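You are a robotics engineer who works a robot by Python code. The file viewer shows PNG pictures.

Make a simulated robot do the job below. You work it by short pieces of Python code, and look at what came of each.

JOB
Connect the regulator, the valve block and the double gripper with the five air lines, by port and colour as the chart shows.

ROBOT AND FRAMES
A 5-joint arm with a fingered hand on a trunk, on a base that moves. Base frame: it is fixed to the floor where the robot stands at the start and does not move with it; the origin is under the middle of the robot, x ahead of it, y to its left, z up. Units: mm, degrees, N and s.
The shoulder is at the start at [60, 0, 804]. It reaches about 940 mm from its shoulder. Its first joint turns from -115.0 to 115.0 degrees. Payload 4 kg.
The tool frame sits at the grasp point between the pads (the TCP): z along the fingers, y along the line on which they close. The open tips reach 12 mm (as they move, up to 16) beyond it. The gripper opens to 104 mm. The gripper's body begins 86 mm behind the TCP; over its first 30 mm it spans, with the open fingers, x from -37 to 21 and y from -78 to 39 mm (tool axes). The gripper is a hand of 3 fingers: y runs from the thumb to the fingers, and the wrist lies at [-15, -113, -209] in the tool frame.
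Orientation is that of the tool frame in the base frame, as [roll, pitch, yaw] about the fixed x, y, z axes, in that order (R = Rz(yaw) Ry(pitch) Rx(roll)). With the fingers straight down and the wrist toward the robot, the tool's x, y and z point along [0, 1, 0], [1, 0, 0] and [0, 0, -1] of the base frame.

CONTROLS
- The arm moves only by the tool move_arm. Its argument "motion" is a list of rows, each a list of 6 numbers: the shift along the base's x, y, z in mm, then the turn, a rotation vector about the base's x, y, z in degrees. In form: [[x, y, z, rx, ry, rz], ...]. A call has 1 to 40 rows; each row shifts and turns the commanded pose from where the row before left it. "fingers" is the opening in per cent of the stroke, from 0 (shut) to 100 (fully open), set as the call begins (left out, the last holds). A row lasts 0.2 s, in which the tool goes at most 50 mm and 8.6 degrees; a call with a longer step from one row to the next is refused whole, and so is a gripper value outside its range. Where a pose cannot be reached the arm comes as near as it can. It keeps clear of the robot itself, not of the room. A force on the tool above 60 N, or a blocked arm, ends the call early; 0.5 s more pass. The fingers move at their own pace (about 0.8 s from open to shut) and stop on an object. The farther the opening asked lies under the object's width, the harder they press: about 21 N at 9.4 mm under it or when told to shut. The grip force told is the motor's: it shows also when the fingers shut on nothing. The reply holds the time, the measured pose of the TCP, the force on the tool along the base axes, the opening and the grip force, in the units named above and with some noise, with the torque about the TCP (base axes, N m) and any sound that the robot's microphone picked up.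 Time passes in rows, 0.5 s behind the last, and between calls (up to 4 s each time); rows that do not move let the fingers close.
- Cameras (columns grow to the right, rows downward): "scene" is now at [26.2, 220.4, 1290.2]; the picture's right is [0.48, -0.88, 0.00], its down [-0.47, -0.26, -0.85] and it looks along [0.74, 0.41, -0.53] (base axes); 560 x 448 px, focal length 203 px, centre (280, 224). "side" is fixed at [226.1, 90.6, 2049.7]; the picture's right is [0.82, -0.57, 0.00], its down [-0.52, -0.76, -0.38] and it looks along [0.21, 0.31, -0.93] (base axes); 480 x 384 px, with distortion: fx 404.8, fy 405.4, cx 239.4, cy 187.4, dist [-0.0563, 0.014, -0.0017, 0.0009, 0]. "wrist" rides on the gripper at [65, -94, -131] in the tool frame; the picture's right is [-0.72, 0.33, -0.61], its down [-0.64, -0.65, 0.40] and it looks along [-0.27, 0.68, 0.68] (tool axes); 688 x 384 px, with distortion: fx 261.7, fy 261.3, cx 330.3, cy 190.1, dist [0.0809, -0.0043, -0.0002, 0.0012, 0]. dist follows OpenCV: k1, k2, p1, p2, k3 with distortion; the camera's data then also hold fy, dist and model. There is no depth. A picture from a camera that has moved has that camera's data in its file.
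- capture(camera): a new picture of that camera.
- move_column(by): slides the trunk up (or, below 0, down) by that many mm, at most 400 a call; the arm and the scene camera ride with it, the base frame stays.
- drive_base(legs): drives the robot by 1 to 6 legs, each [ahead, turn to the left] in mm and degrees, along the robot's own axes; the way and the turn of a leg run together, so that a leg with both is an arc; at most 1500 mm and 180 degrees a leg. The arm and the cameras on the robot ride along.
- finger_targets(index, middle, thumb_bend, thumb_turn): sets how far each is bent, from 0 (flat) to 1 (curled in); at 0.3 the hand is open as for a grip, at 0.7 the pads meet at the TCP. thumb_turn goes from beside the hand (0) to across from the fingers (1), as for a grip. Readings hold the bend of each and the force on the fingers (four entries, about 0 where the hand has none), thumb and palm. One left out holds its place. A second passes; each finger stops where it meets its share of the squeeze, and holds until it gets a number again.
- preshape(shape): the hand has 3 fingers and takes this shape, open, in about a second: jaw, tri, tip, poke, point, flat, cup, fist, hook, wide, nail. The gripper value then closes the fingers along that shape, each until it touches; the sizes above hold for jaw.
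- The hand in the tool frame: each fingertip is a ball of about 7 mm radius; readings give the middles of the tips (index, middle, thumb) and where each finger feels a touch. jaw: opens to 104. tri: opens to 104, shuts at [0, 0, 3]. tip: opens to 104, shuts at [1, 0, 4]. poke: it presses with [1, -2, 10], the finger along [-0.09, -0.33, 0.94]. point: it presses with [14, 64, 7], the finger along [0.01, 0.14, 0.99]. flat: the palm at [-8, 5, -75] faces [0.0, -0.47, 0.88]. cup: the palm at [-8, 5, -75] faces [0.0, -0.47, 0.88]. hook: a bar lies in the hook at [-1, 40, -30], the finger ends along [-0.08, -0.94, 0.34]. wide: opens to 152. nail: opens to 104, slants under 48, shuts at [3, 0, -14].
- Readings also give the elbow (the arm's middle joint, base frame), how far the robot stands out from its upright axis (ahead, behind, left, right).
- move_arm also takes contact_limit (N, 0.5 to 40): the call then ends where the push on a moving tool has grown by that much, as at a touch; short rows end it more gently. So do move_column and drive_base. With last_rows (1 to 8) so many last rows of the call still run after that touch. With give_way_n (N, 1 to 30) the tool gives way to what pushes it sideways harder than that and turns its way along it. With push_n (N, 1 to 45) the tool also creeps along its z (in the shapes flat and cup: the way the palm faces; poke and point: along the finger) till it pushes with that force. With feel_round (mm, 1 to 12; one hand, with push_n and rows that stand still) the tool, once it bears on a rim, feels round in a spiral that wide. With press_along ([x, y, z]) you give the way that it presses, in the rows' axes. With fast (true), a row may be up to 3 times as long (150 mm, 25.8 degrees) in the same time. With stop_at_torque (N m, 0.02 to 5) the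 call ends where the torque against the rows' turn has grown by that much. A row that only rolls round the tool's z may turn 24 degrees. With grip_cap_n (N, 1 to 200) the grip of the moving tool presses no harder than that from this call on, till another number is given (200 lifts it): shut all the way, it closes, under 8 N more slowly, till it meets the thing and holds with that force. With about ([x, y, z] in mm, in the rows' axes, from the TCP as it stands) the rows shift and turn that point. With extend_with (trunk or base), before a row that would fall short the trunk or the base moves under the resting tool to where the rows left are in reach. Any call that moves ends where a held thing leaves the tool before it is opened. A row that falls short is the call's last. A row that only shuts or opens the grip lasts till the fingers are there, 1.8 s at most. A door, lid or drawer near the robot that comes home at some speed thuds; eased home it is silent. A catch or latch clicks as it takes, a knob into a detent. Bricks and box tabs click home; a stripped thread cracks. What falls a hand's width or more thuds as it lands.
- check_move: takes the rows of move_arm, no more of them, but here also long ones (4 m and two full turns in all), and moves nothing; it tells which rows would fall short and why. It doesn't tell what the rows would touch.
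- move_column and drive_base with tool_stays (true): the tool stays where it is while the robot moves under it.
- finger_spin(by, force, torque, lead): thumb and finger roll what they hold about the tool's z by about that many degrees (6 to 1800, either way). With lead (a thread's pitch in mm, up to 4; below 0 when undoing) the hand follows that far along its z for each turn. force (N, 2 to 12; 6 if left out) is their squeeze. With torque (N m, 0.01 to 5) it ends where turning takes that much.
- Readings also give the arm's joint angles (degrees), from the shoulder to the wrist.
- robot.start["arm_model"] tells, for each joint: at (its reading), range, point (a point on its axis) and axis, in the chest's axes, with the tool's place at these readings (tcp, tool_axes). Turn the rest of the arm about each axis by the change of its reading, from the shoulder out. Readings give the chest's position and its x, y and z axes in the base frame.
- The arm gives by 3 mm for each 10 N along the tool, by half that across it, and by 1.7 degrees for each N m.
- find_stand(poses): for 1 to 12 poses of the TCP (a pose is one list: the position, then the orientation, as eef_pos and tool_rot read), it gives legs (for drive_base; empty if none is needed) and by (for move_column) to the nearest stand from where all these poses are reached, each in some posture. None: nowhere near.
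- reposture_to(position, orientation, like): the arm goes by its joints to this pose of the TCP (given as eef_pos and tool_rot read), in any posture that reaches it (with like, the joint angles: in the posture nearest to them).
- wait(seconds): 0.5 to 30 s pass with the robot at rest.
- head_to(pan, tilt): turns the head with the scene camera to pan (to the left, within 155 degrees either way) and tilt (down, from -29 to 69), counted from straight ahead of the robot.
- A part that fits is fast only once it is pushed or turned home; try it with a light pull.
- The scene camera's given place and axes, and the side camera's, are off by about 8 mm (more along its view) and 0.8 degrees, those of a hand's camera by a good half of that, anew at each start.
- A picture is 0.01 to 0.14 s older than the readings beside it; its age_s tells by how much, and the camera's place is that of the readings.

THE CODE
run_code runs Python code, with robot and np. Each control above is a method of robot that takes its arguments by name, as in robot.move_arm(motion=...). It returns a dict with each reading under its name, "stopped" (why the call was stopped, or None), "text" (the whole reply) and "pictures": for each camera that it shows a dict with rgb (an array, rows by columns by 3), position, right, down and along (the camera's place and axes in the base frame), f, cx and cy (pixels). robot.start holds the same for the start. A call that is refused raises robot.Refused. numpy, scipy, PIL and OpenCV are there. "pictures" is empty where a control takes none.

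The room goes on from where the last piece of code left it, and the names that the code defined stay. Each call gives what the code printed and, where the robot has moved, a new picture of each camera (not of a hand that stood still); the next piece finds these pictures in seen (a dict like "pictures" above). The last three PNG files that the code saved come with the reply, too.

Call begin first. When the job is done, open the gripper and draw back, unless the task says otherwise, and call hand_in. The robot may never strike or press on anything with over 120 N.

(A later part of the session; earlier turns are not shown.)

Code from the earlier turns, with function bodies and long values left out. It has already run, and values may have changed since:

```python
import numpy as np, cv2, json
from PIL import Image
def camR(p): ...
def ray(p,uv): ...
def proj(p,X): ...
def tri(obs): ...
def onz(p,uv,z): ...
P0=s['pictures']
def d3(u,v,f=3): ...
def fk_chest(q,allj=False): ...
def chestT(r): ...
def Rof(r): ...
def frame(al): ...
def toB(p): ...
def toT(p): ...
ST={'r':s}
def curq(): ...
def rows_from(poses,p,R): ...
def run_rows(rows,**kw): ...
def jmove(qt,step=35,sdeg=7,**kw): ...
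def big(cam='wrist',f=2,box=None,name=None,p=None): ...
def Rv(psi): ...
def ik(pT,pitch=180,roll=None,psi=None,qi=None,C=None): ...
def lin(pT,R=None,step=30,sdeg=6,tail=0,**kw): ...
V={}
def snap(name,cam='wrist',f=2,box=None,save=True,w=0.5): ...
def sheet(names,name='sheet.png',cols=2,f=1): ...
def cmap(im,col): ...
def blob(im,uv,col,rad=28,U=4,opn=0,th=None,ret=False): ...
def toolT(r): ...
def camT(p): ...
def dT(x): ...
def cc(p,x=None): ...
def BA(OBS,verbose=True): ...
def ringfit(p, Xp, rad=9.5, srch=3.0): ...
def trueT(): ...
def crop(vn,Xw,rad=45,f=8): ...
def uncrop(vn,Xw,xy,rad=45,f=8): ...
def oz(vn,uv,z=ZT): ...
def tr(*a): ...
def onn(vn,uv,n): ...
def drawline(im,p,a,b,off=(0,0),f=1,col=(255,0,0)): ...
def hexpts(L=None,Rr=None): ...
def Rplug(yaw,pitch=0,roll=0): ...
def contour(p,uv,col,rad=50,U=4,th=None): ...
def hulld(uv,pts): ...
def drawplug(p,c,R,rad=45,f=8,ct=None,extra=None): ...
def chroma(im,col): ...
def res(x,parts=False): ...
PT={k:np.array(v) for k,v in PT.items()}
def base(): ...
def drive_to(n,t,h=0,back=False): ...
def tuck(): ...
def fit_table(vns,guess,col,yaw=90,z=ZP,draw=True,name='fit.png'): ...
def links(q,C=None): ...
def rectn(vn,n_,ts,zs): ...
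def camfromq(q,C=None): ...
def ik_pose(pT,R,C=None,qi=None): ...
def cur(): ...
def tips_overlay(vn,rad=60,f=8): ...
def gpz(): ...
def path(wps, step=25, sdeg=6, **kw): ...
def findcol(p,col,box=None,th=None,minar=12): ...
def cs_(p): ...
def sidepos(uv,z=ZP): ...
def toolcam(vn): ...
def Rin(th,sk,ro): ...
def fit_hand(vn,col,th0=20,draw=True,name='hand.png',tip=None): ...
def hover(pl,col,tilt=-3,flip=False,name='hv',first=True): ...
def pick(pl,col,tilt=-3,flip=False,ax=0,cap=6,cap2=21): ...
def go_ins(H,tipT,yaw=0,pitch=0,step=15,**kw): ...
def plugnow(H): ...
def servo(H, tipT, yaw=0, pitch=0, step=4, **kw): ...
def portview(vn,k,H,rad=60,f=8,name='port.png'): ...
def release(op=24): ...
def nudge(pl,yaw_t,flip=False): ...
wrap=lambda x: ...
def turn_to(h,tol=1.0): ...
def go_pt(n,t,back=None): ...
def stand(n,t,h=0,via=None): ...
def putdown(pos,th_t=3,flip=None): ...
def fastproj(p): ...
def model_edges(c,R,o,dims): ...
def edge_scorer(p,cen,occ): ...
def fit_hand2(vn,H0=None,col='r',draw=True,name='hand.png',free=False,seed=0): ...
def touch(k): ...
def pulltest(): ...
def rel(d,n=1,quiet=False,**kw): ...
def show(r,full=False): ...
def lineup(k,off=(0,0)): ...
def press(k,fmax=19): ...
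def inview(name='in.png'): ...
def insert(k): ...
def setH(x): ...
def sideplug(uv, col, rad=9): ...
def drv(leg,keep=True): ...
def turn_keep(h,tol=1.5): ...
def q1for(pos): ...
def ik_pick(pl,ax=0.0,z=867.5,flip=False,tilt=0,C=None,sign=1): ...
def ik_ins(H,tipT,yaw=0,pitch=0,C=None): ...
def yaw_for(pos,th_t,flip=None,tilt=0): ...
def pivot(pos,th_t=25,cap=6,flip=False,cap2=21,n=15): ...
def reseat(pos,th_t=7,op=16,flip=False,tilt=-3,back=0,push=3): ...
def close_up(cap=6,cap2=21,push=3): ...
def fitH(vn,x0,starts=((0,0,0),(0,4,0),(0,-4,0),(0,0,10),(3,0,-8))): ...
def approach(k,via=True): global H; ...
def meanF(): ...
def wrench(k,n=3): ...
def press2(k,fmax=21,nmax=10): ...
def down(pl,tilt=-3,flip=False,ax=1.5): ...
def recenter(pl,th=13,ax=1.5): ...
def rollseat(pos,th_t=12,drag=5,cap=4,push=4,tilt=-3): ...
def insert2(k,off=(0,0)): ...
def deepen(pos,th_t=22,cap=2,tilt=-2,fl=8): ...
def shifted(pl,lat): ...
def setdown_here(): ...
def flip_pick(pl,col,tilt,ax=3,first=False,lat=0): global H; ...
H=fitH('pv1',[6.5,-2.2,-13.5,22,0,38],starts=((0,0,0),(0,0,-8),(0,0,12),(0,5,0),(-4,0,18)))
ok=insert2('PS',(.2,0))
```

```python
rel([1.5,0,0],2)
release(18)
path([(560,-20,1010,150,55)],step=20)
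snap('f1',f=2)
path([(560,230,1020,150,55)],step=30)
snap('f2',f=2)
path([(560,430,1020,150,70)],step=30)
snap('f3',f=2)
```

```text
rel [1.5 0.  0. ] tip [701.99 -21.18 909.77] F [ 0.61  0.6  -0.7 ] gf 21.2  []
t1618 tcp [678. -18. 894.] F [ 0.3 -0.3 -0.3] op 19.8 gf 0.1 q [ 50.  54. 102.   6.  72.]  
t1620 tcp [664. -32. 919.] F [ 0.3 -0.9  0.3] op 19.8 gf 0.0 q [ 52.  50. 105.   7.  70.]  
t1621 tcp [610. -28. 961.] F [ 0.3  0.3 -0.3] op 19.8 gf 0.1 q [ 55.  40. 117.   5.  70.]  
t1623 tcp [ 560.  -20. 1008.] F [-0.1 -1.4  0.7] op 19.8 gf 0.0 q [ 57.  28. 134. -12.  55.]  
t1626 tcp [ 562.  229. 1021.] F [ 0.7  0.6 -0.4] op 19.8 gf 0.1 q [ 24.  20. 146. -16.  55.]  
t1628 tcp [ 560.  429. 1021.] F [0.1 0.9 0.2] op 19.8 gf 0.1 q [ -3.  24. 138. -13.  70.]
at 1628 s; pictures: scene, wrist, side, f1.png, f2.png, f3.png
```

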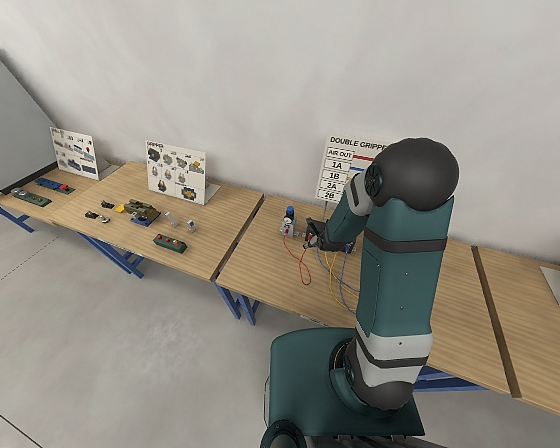

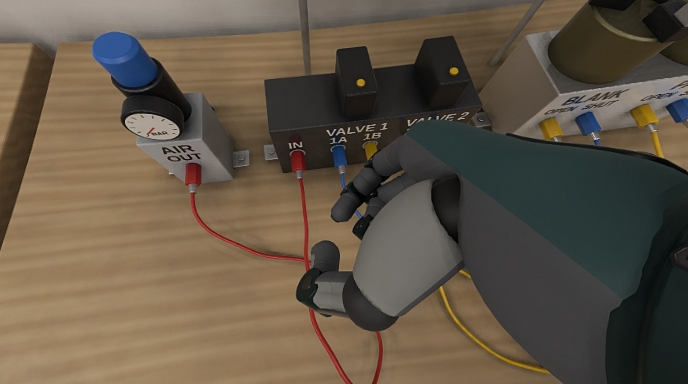

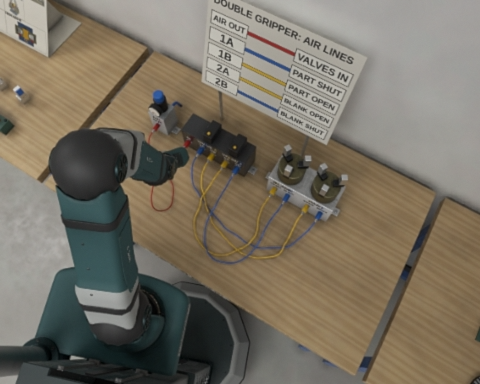

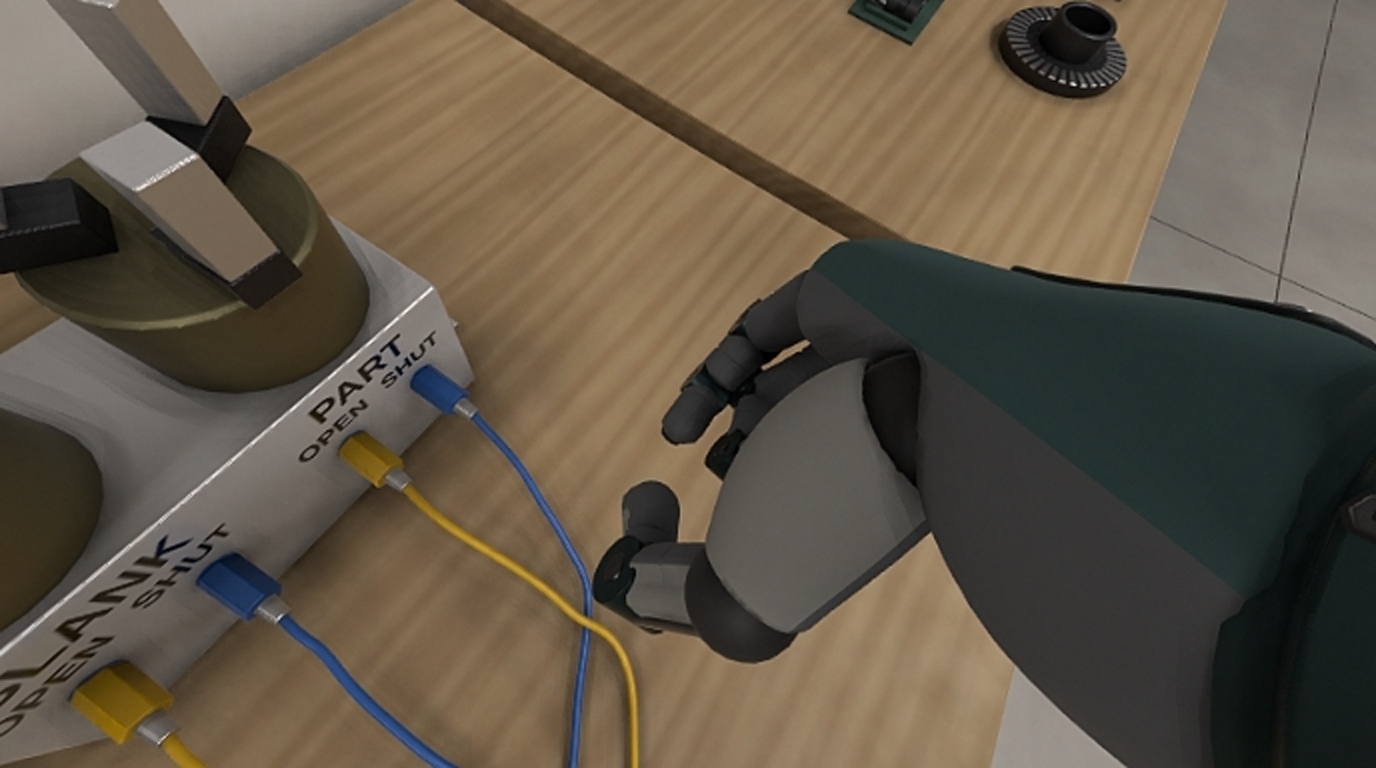

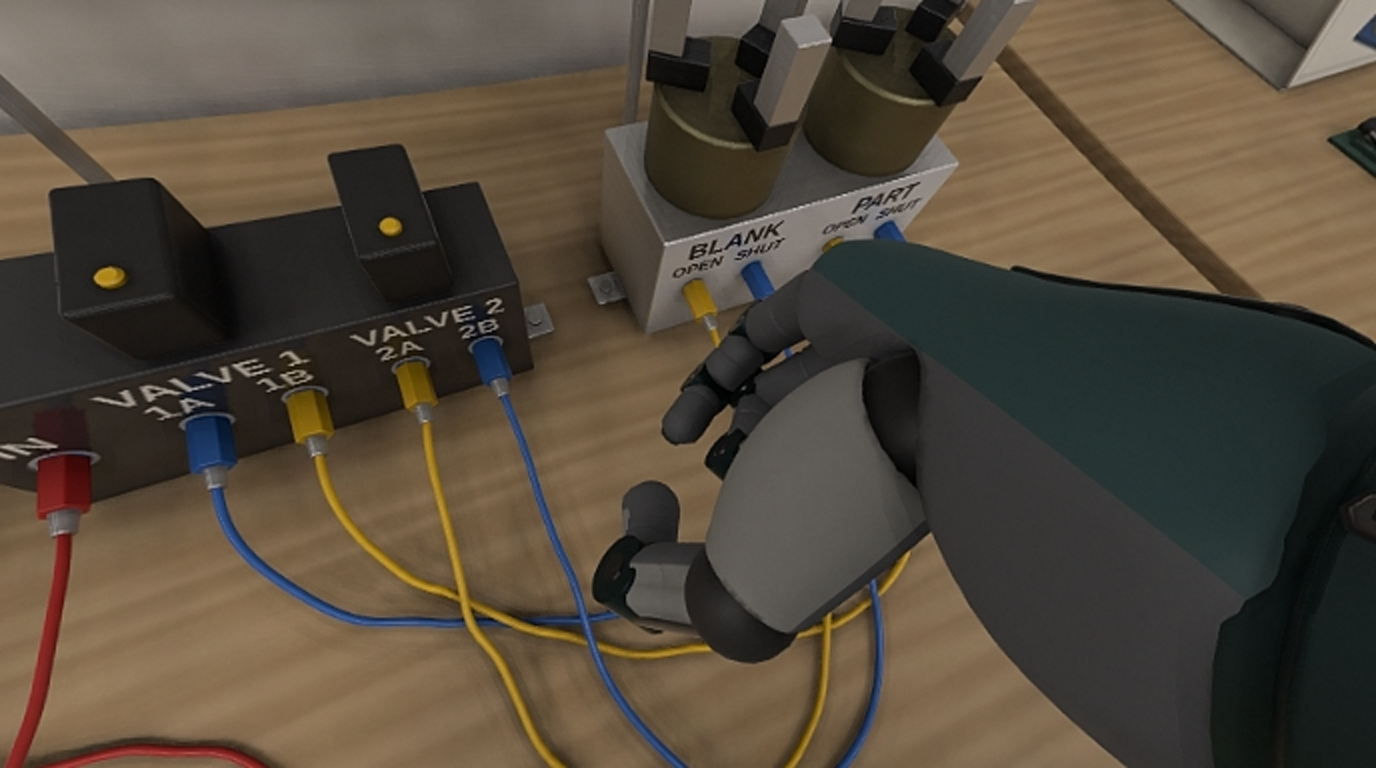

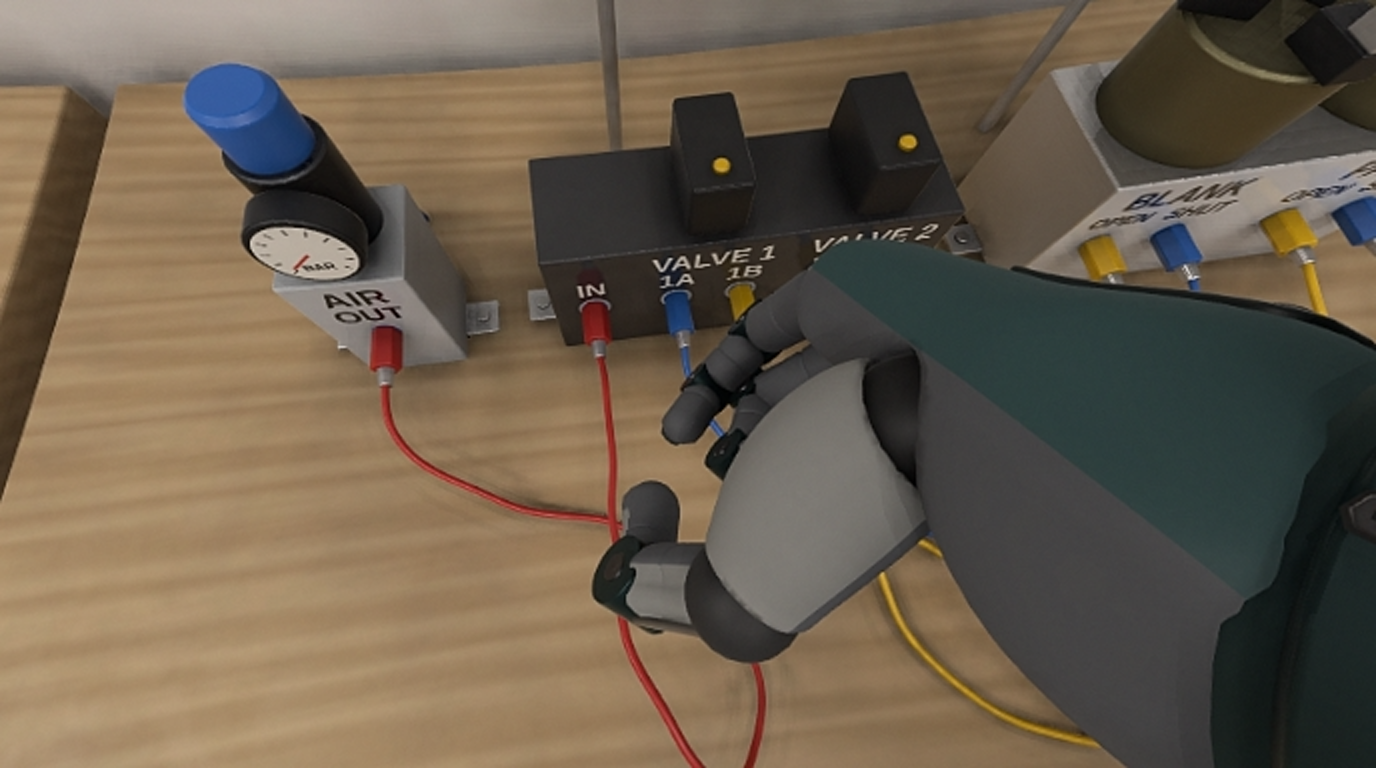

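```python
jmove([0,15,115,50,0])
r=robot.drive_base(legs=[[-250,0]]);ST['r']=r;print(r['stopped'],base())
show(robot.move_arm(motion=[[0]*6]*3,fingers=100,grip_cap_n=200))
snap('sd','side',f=5,box=(130,0,380,290),w=2)
snap('sc','scene',f=2,w=0)
a=P0['side']['rgb'];b_=V['sd']['rgb'];Image.fromarray(cv2.resize(np.hstack([a,b_]),None,fx=1.6,fy=1.6)).save('cmp.png')
```

```text
t1631 tcp [ 531.  366. 1140.] F [-0.2  0.1  0.5] op 19.8 gf 0.0 q [  0.  15. 115.  50.   0.]  
None [-112.43  106.5    20.37 1257.8 ]
t1635 tcp [ 298.  276. 1139.] F [-0.8 -0.3 -0.6] op 104.1 gf 0.1 q [  0.  15. 115.  50.   0.]
at 1637 s; pictures: scene, wrist, side, sd.png, sc.png, cmp.png
```

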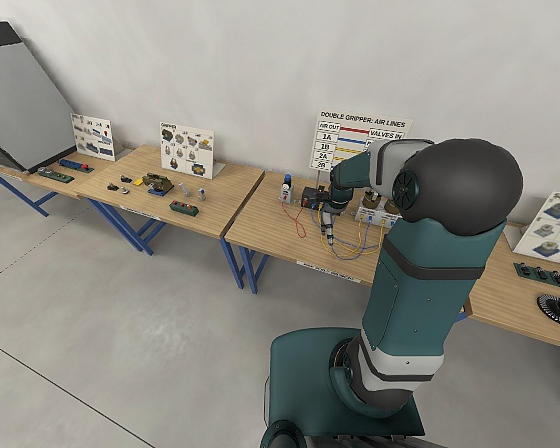

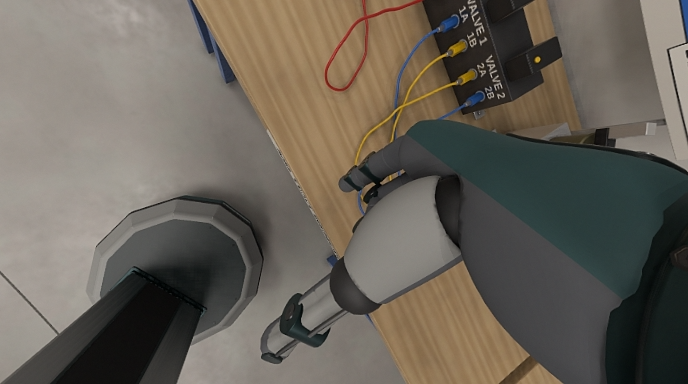

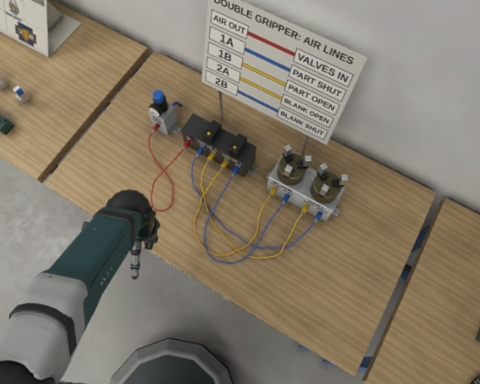

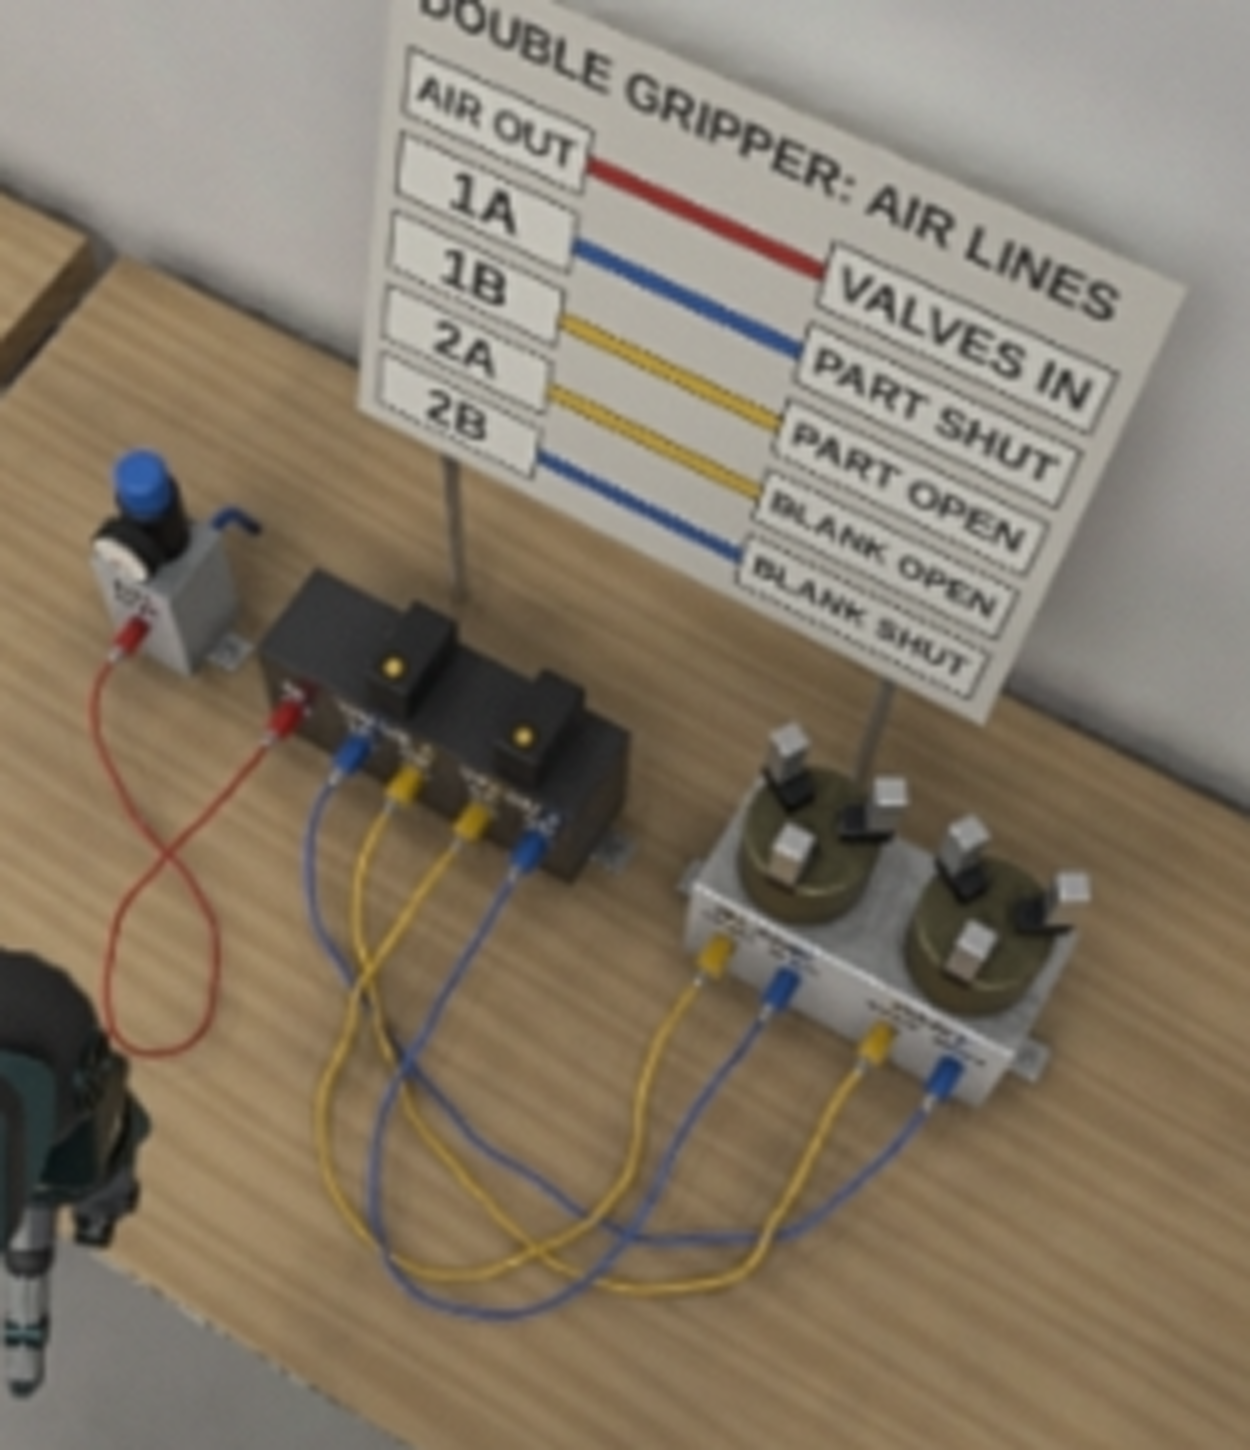

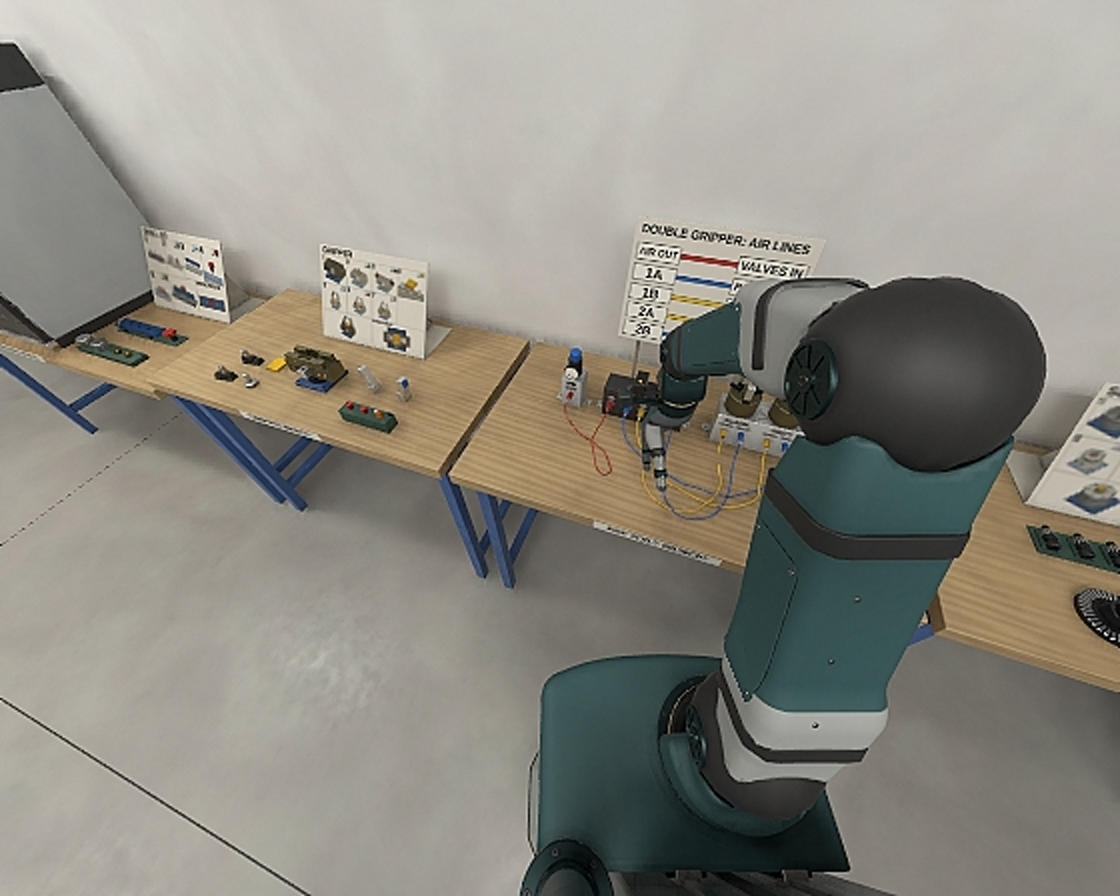

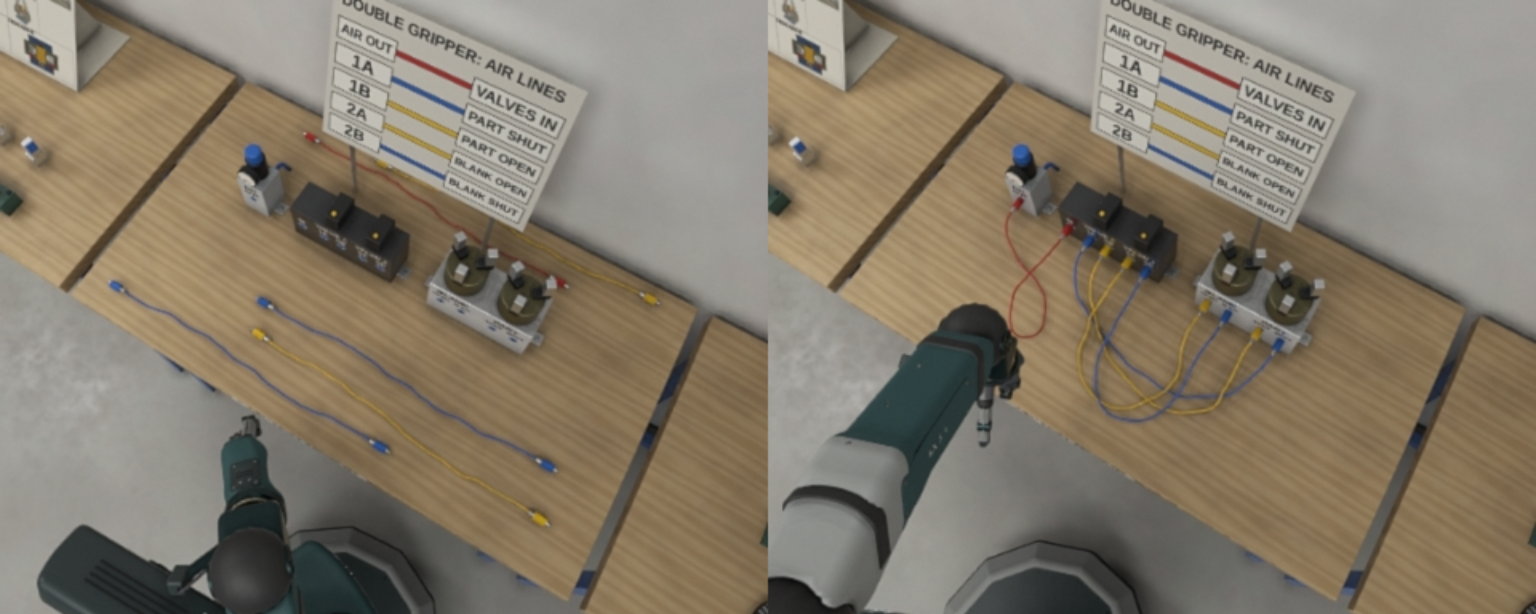

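```python
show(robot.move_arm(motion=[[0]*6]*2,fingers=40))
r=robot.drive_base(legs=[[-220,0]]);ST['r']=r;print(r['stopped'],base())
b=base();print(toT(cur()[0]))
r=show(robot.move_column(by=-230))
snap('lb','wrist',f=2)
snap('sc','scene',f=5,box=(230,130,430,260),w=0)
```

```text
t1639 tcp [ 298.  276. 1139.] F [-0.   0.2  0.6] op 42.0 gf 0.0 q [  0.  15. 115.  50.   0.]  
None [-317.94   30.04   20.31 1258.5 ]
[  94.56  199.38 1140.49]
t1644 tcp [ 99. 200. 911.] F [ 0.4  0.7 -0.3] op 42.1 gf 0.2 q [  0.  15. 115.  50.   0.]
at 1644 s; pictures: scene, wrist, side, lb.png, sc.png
```

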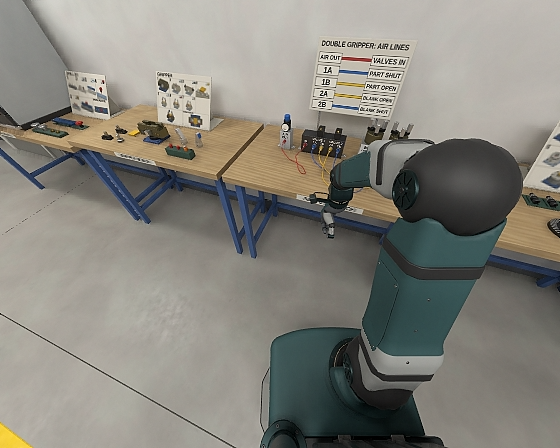

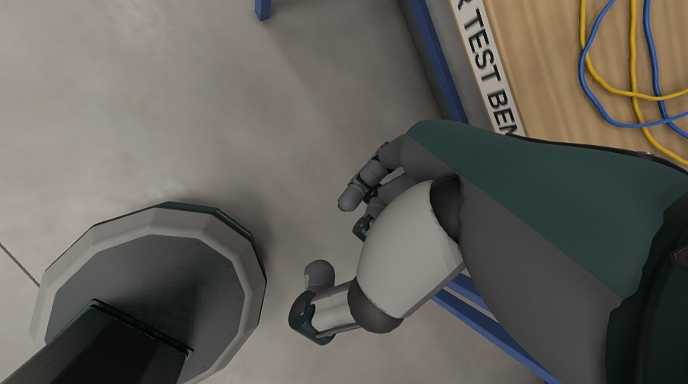

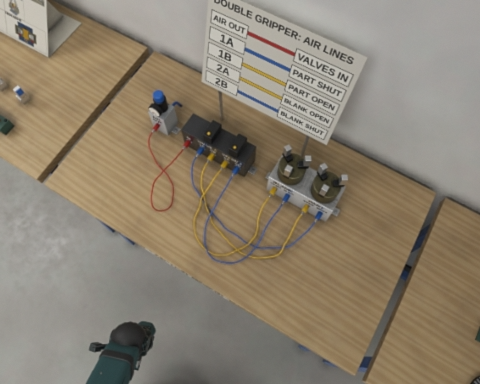

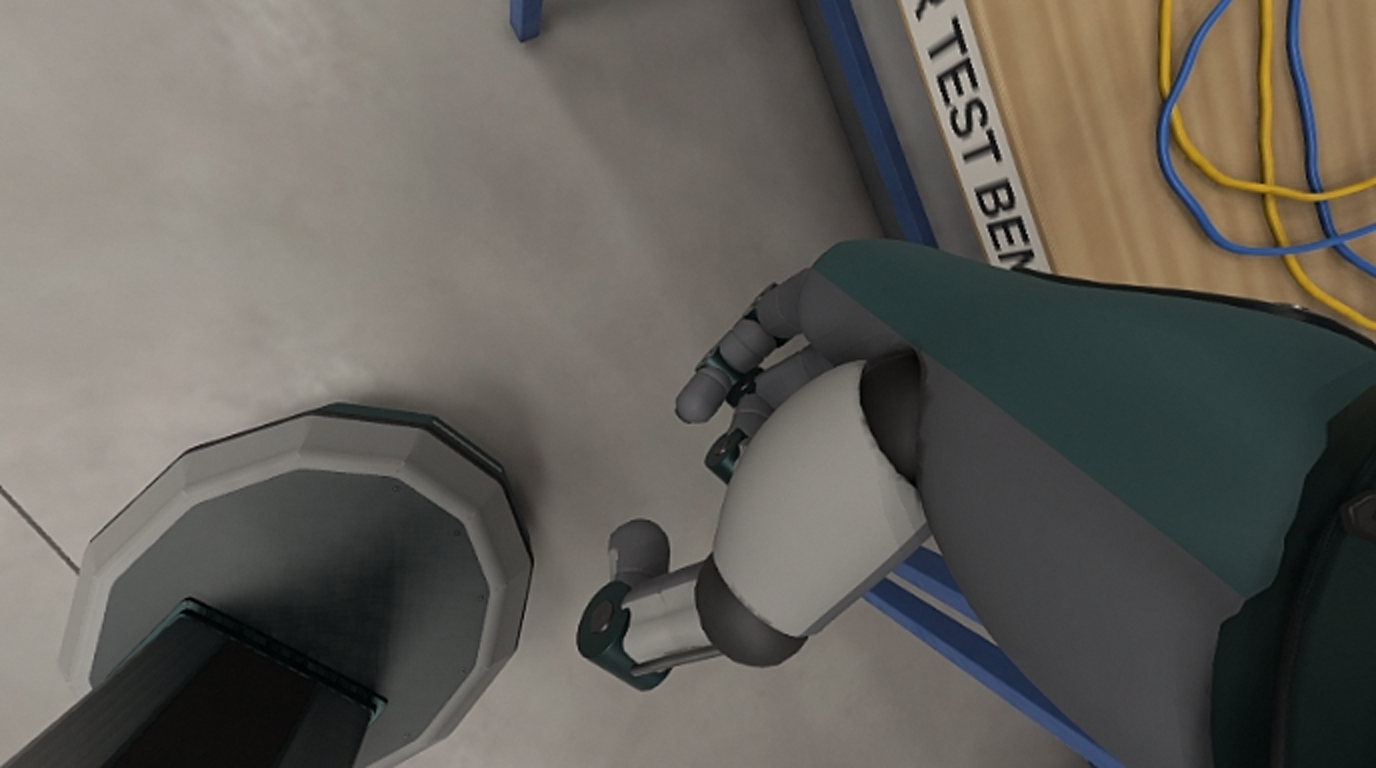

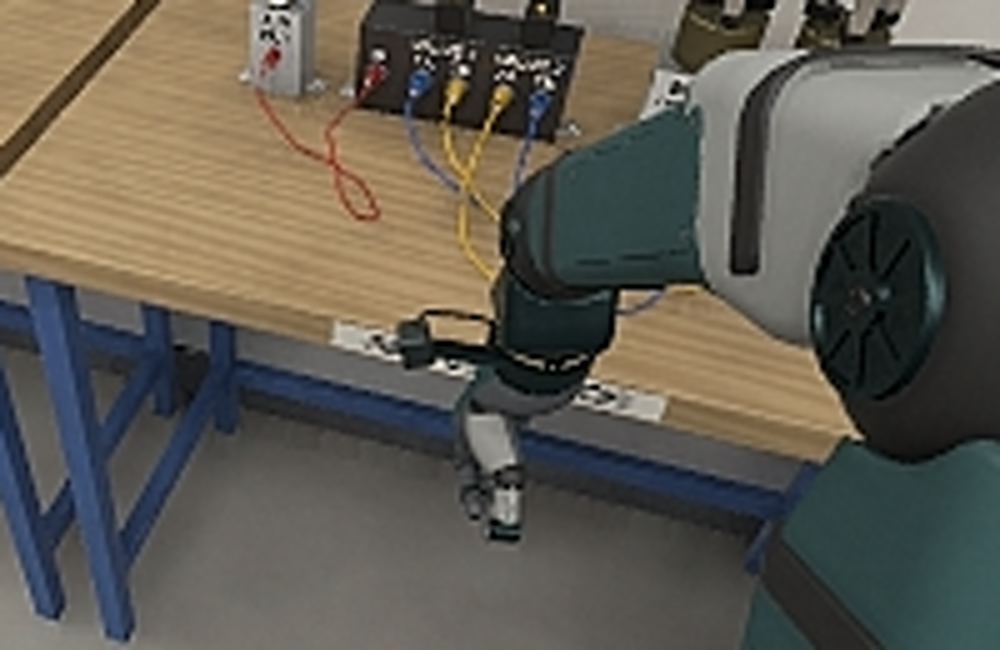

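```python
show(robot.move_arm(motion=[[0]*6]*4,fingers=100))
show(robot.wait(seconds=3))
```

```text
t1650 tcp [ 97. 200. 910.] F [ 1.1 -0.1  0.1] op 96.7 gf 0.1 q [  0.  15. 115.  50.   0.]  
t1653 tcp [ 97. 200. 910.] F [ 0.  -0.4 -0.7] op 96.7 gf 0.0 q [  0.  15. 115.  50.   0.]
at 1653 s; pictures: scene, wrist, side
```

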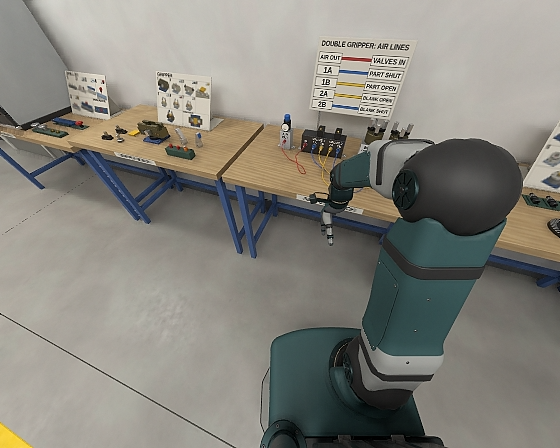

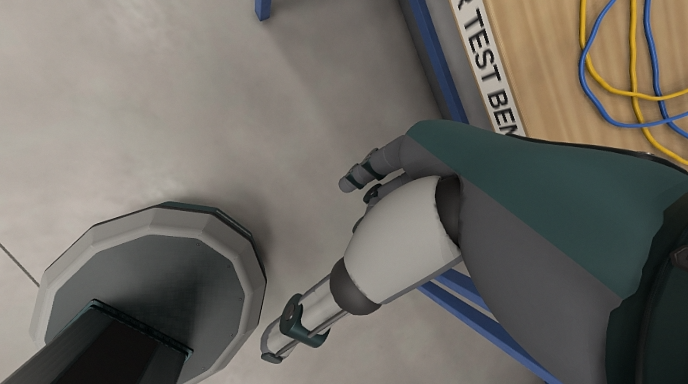

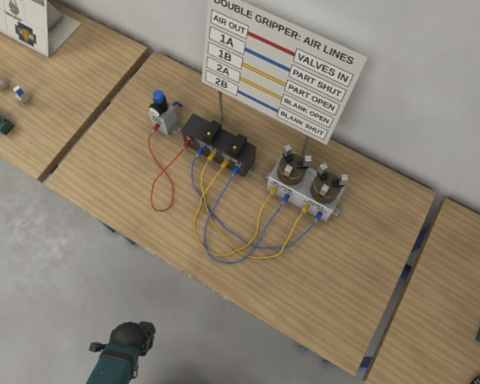

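Request:
hand_in()

```text
Handed in.
```

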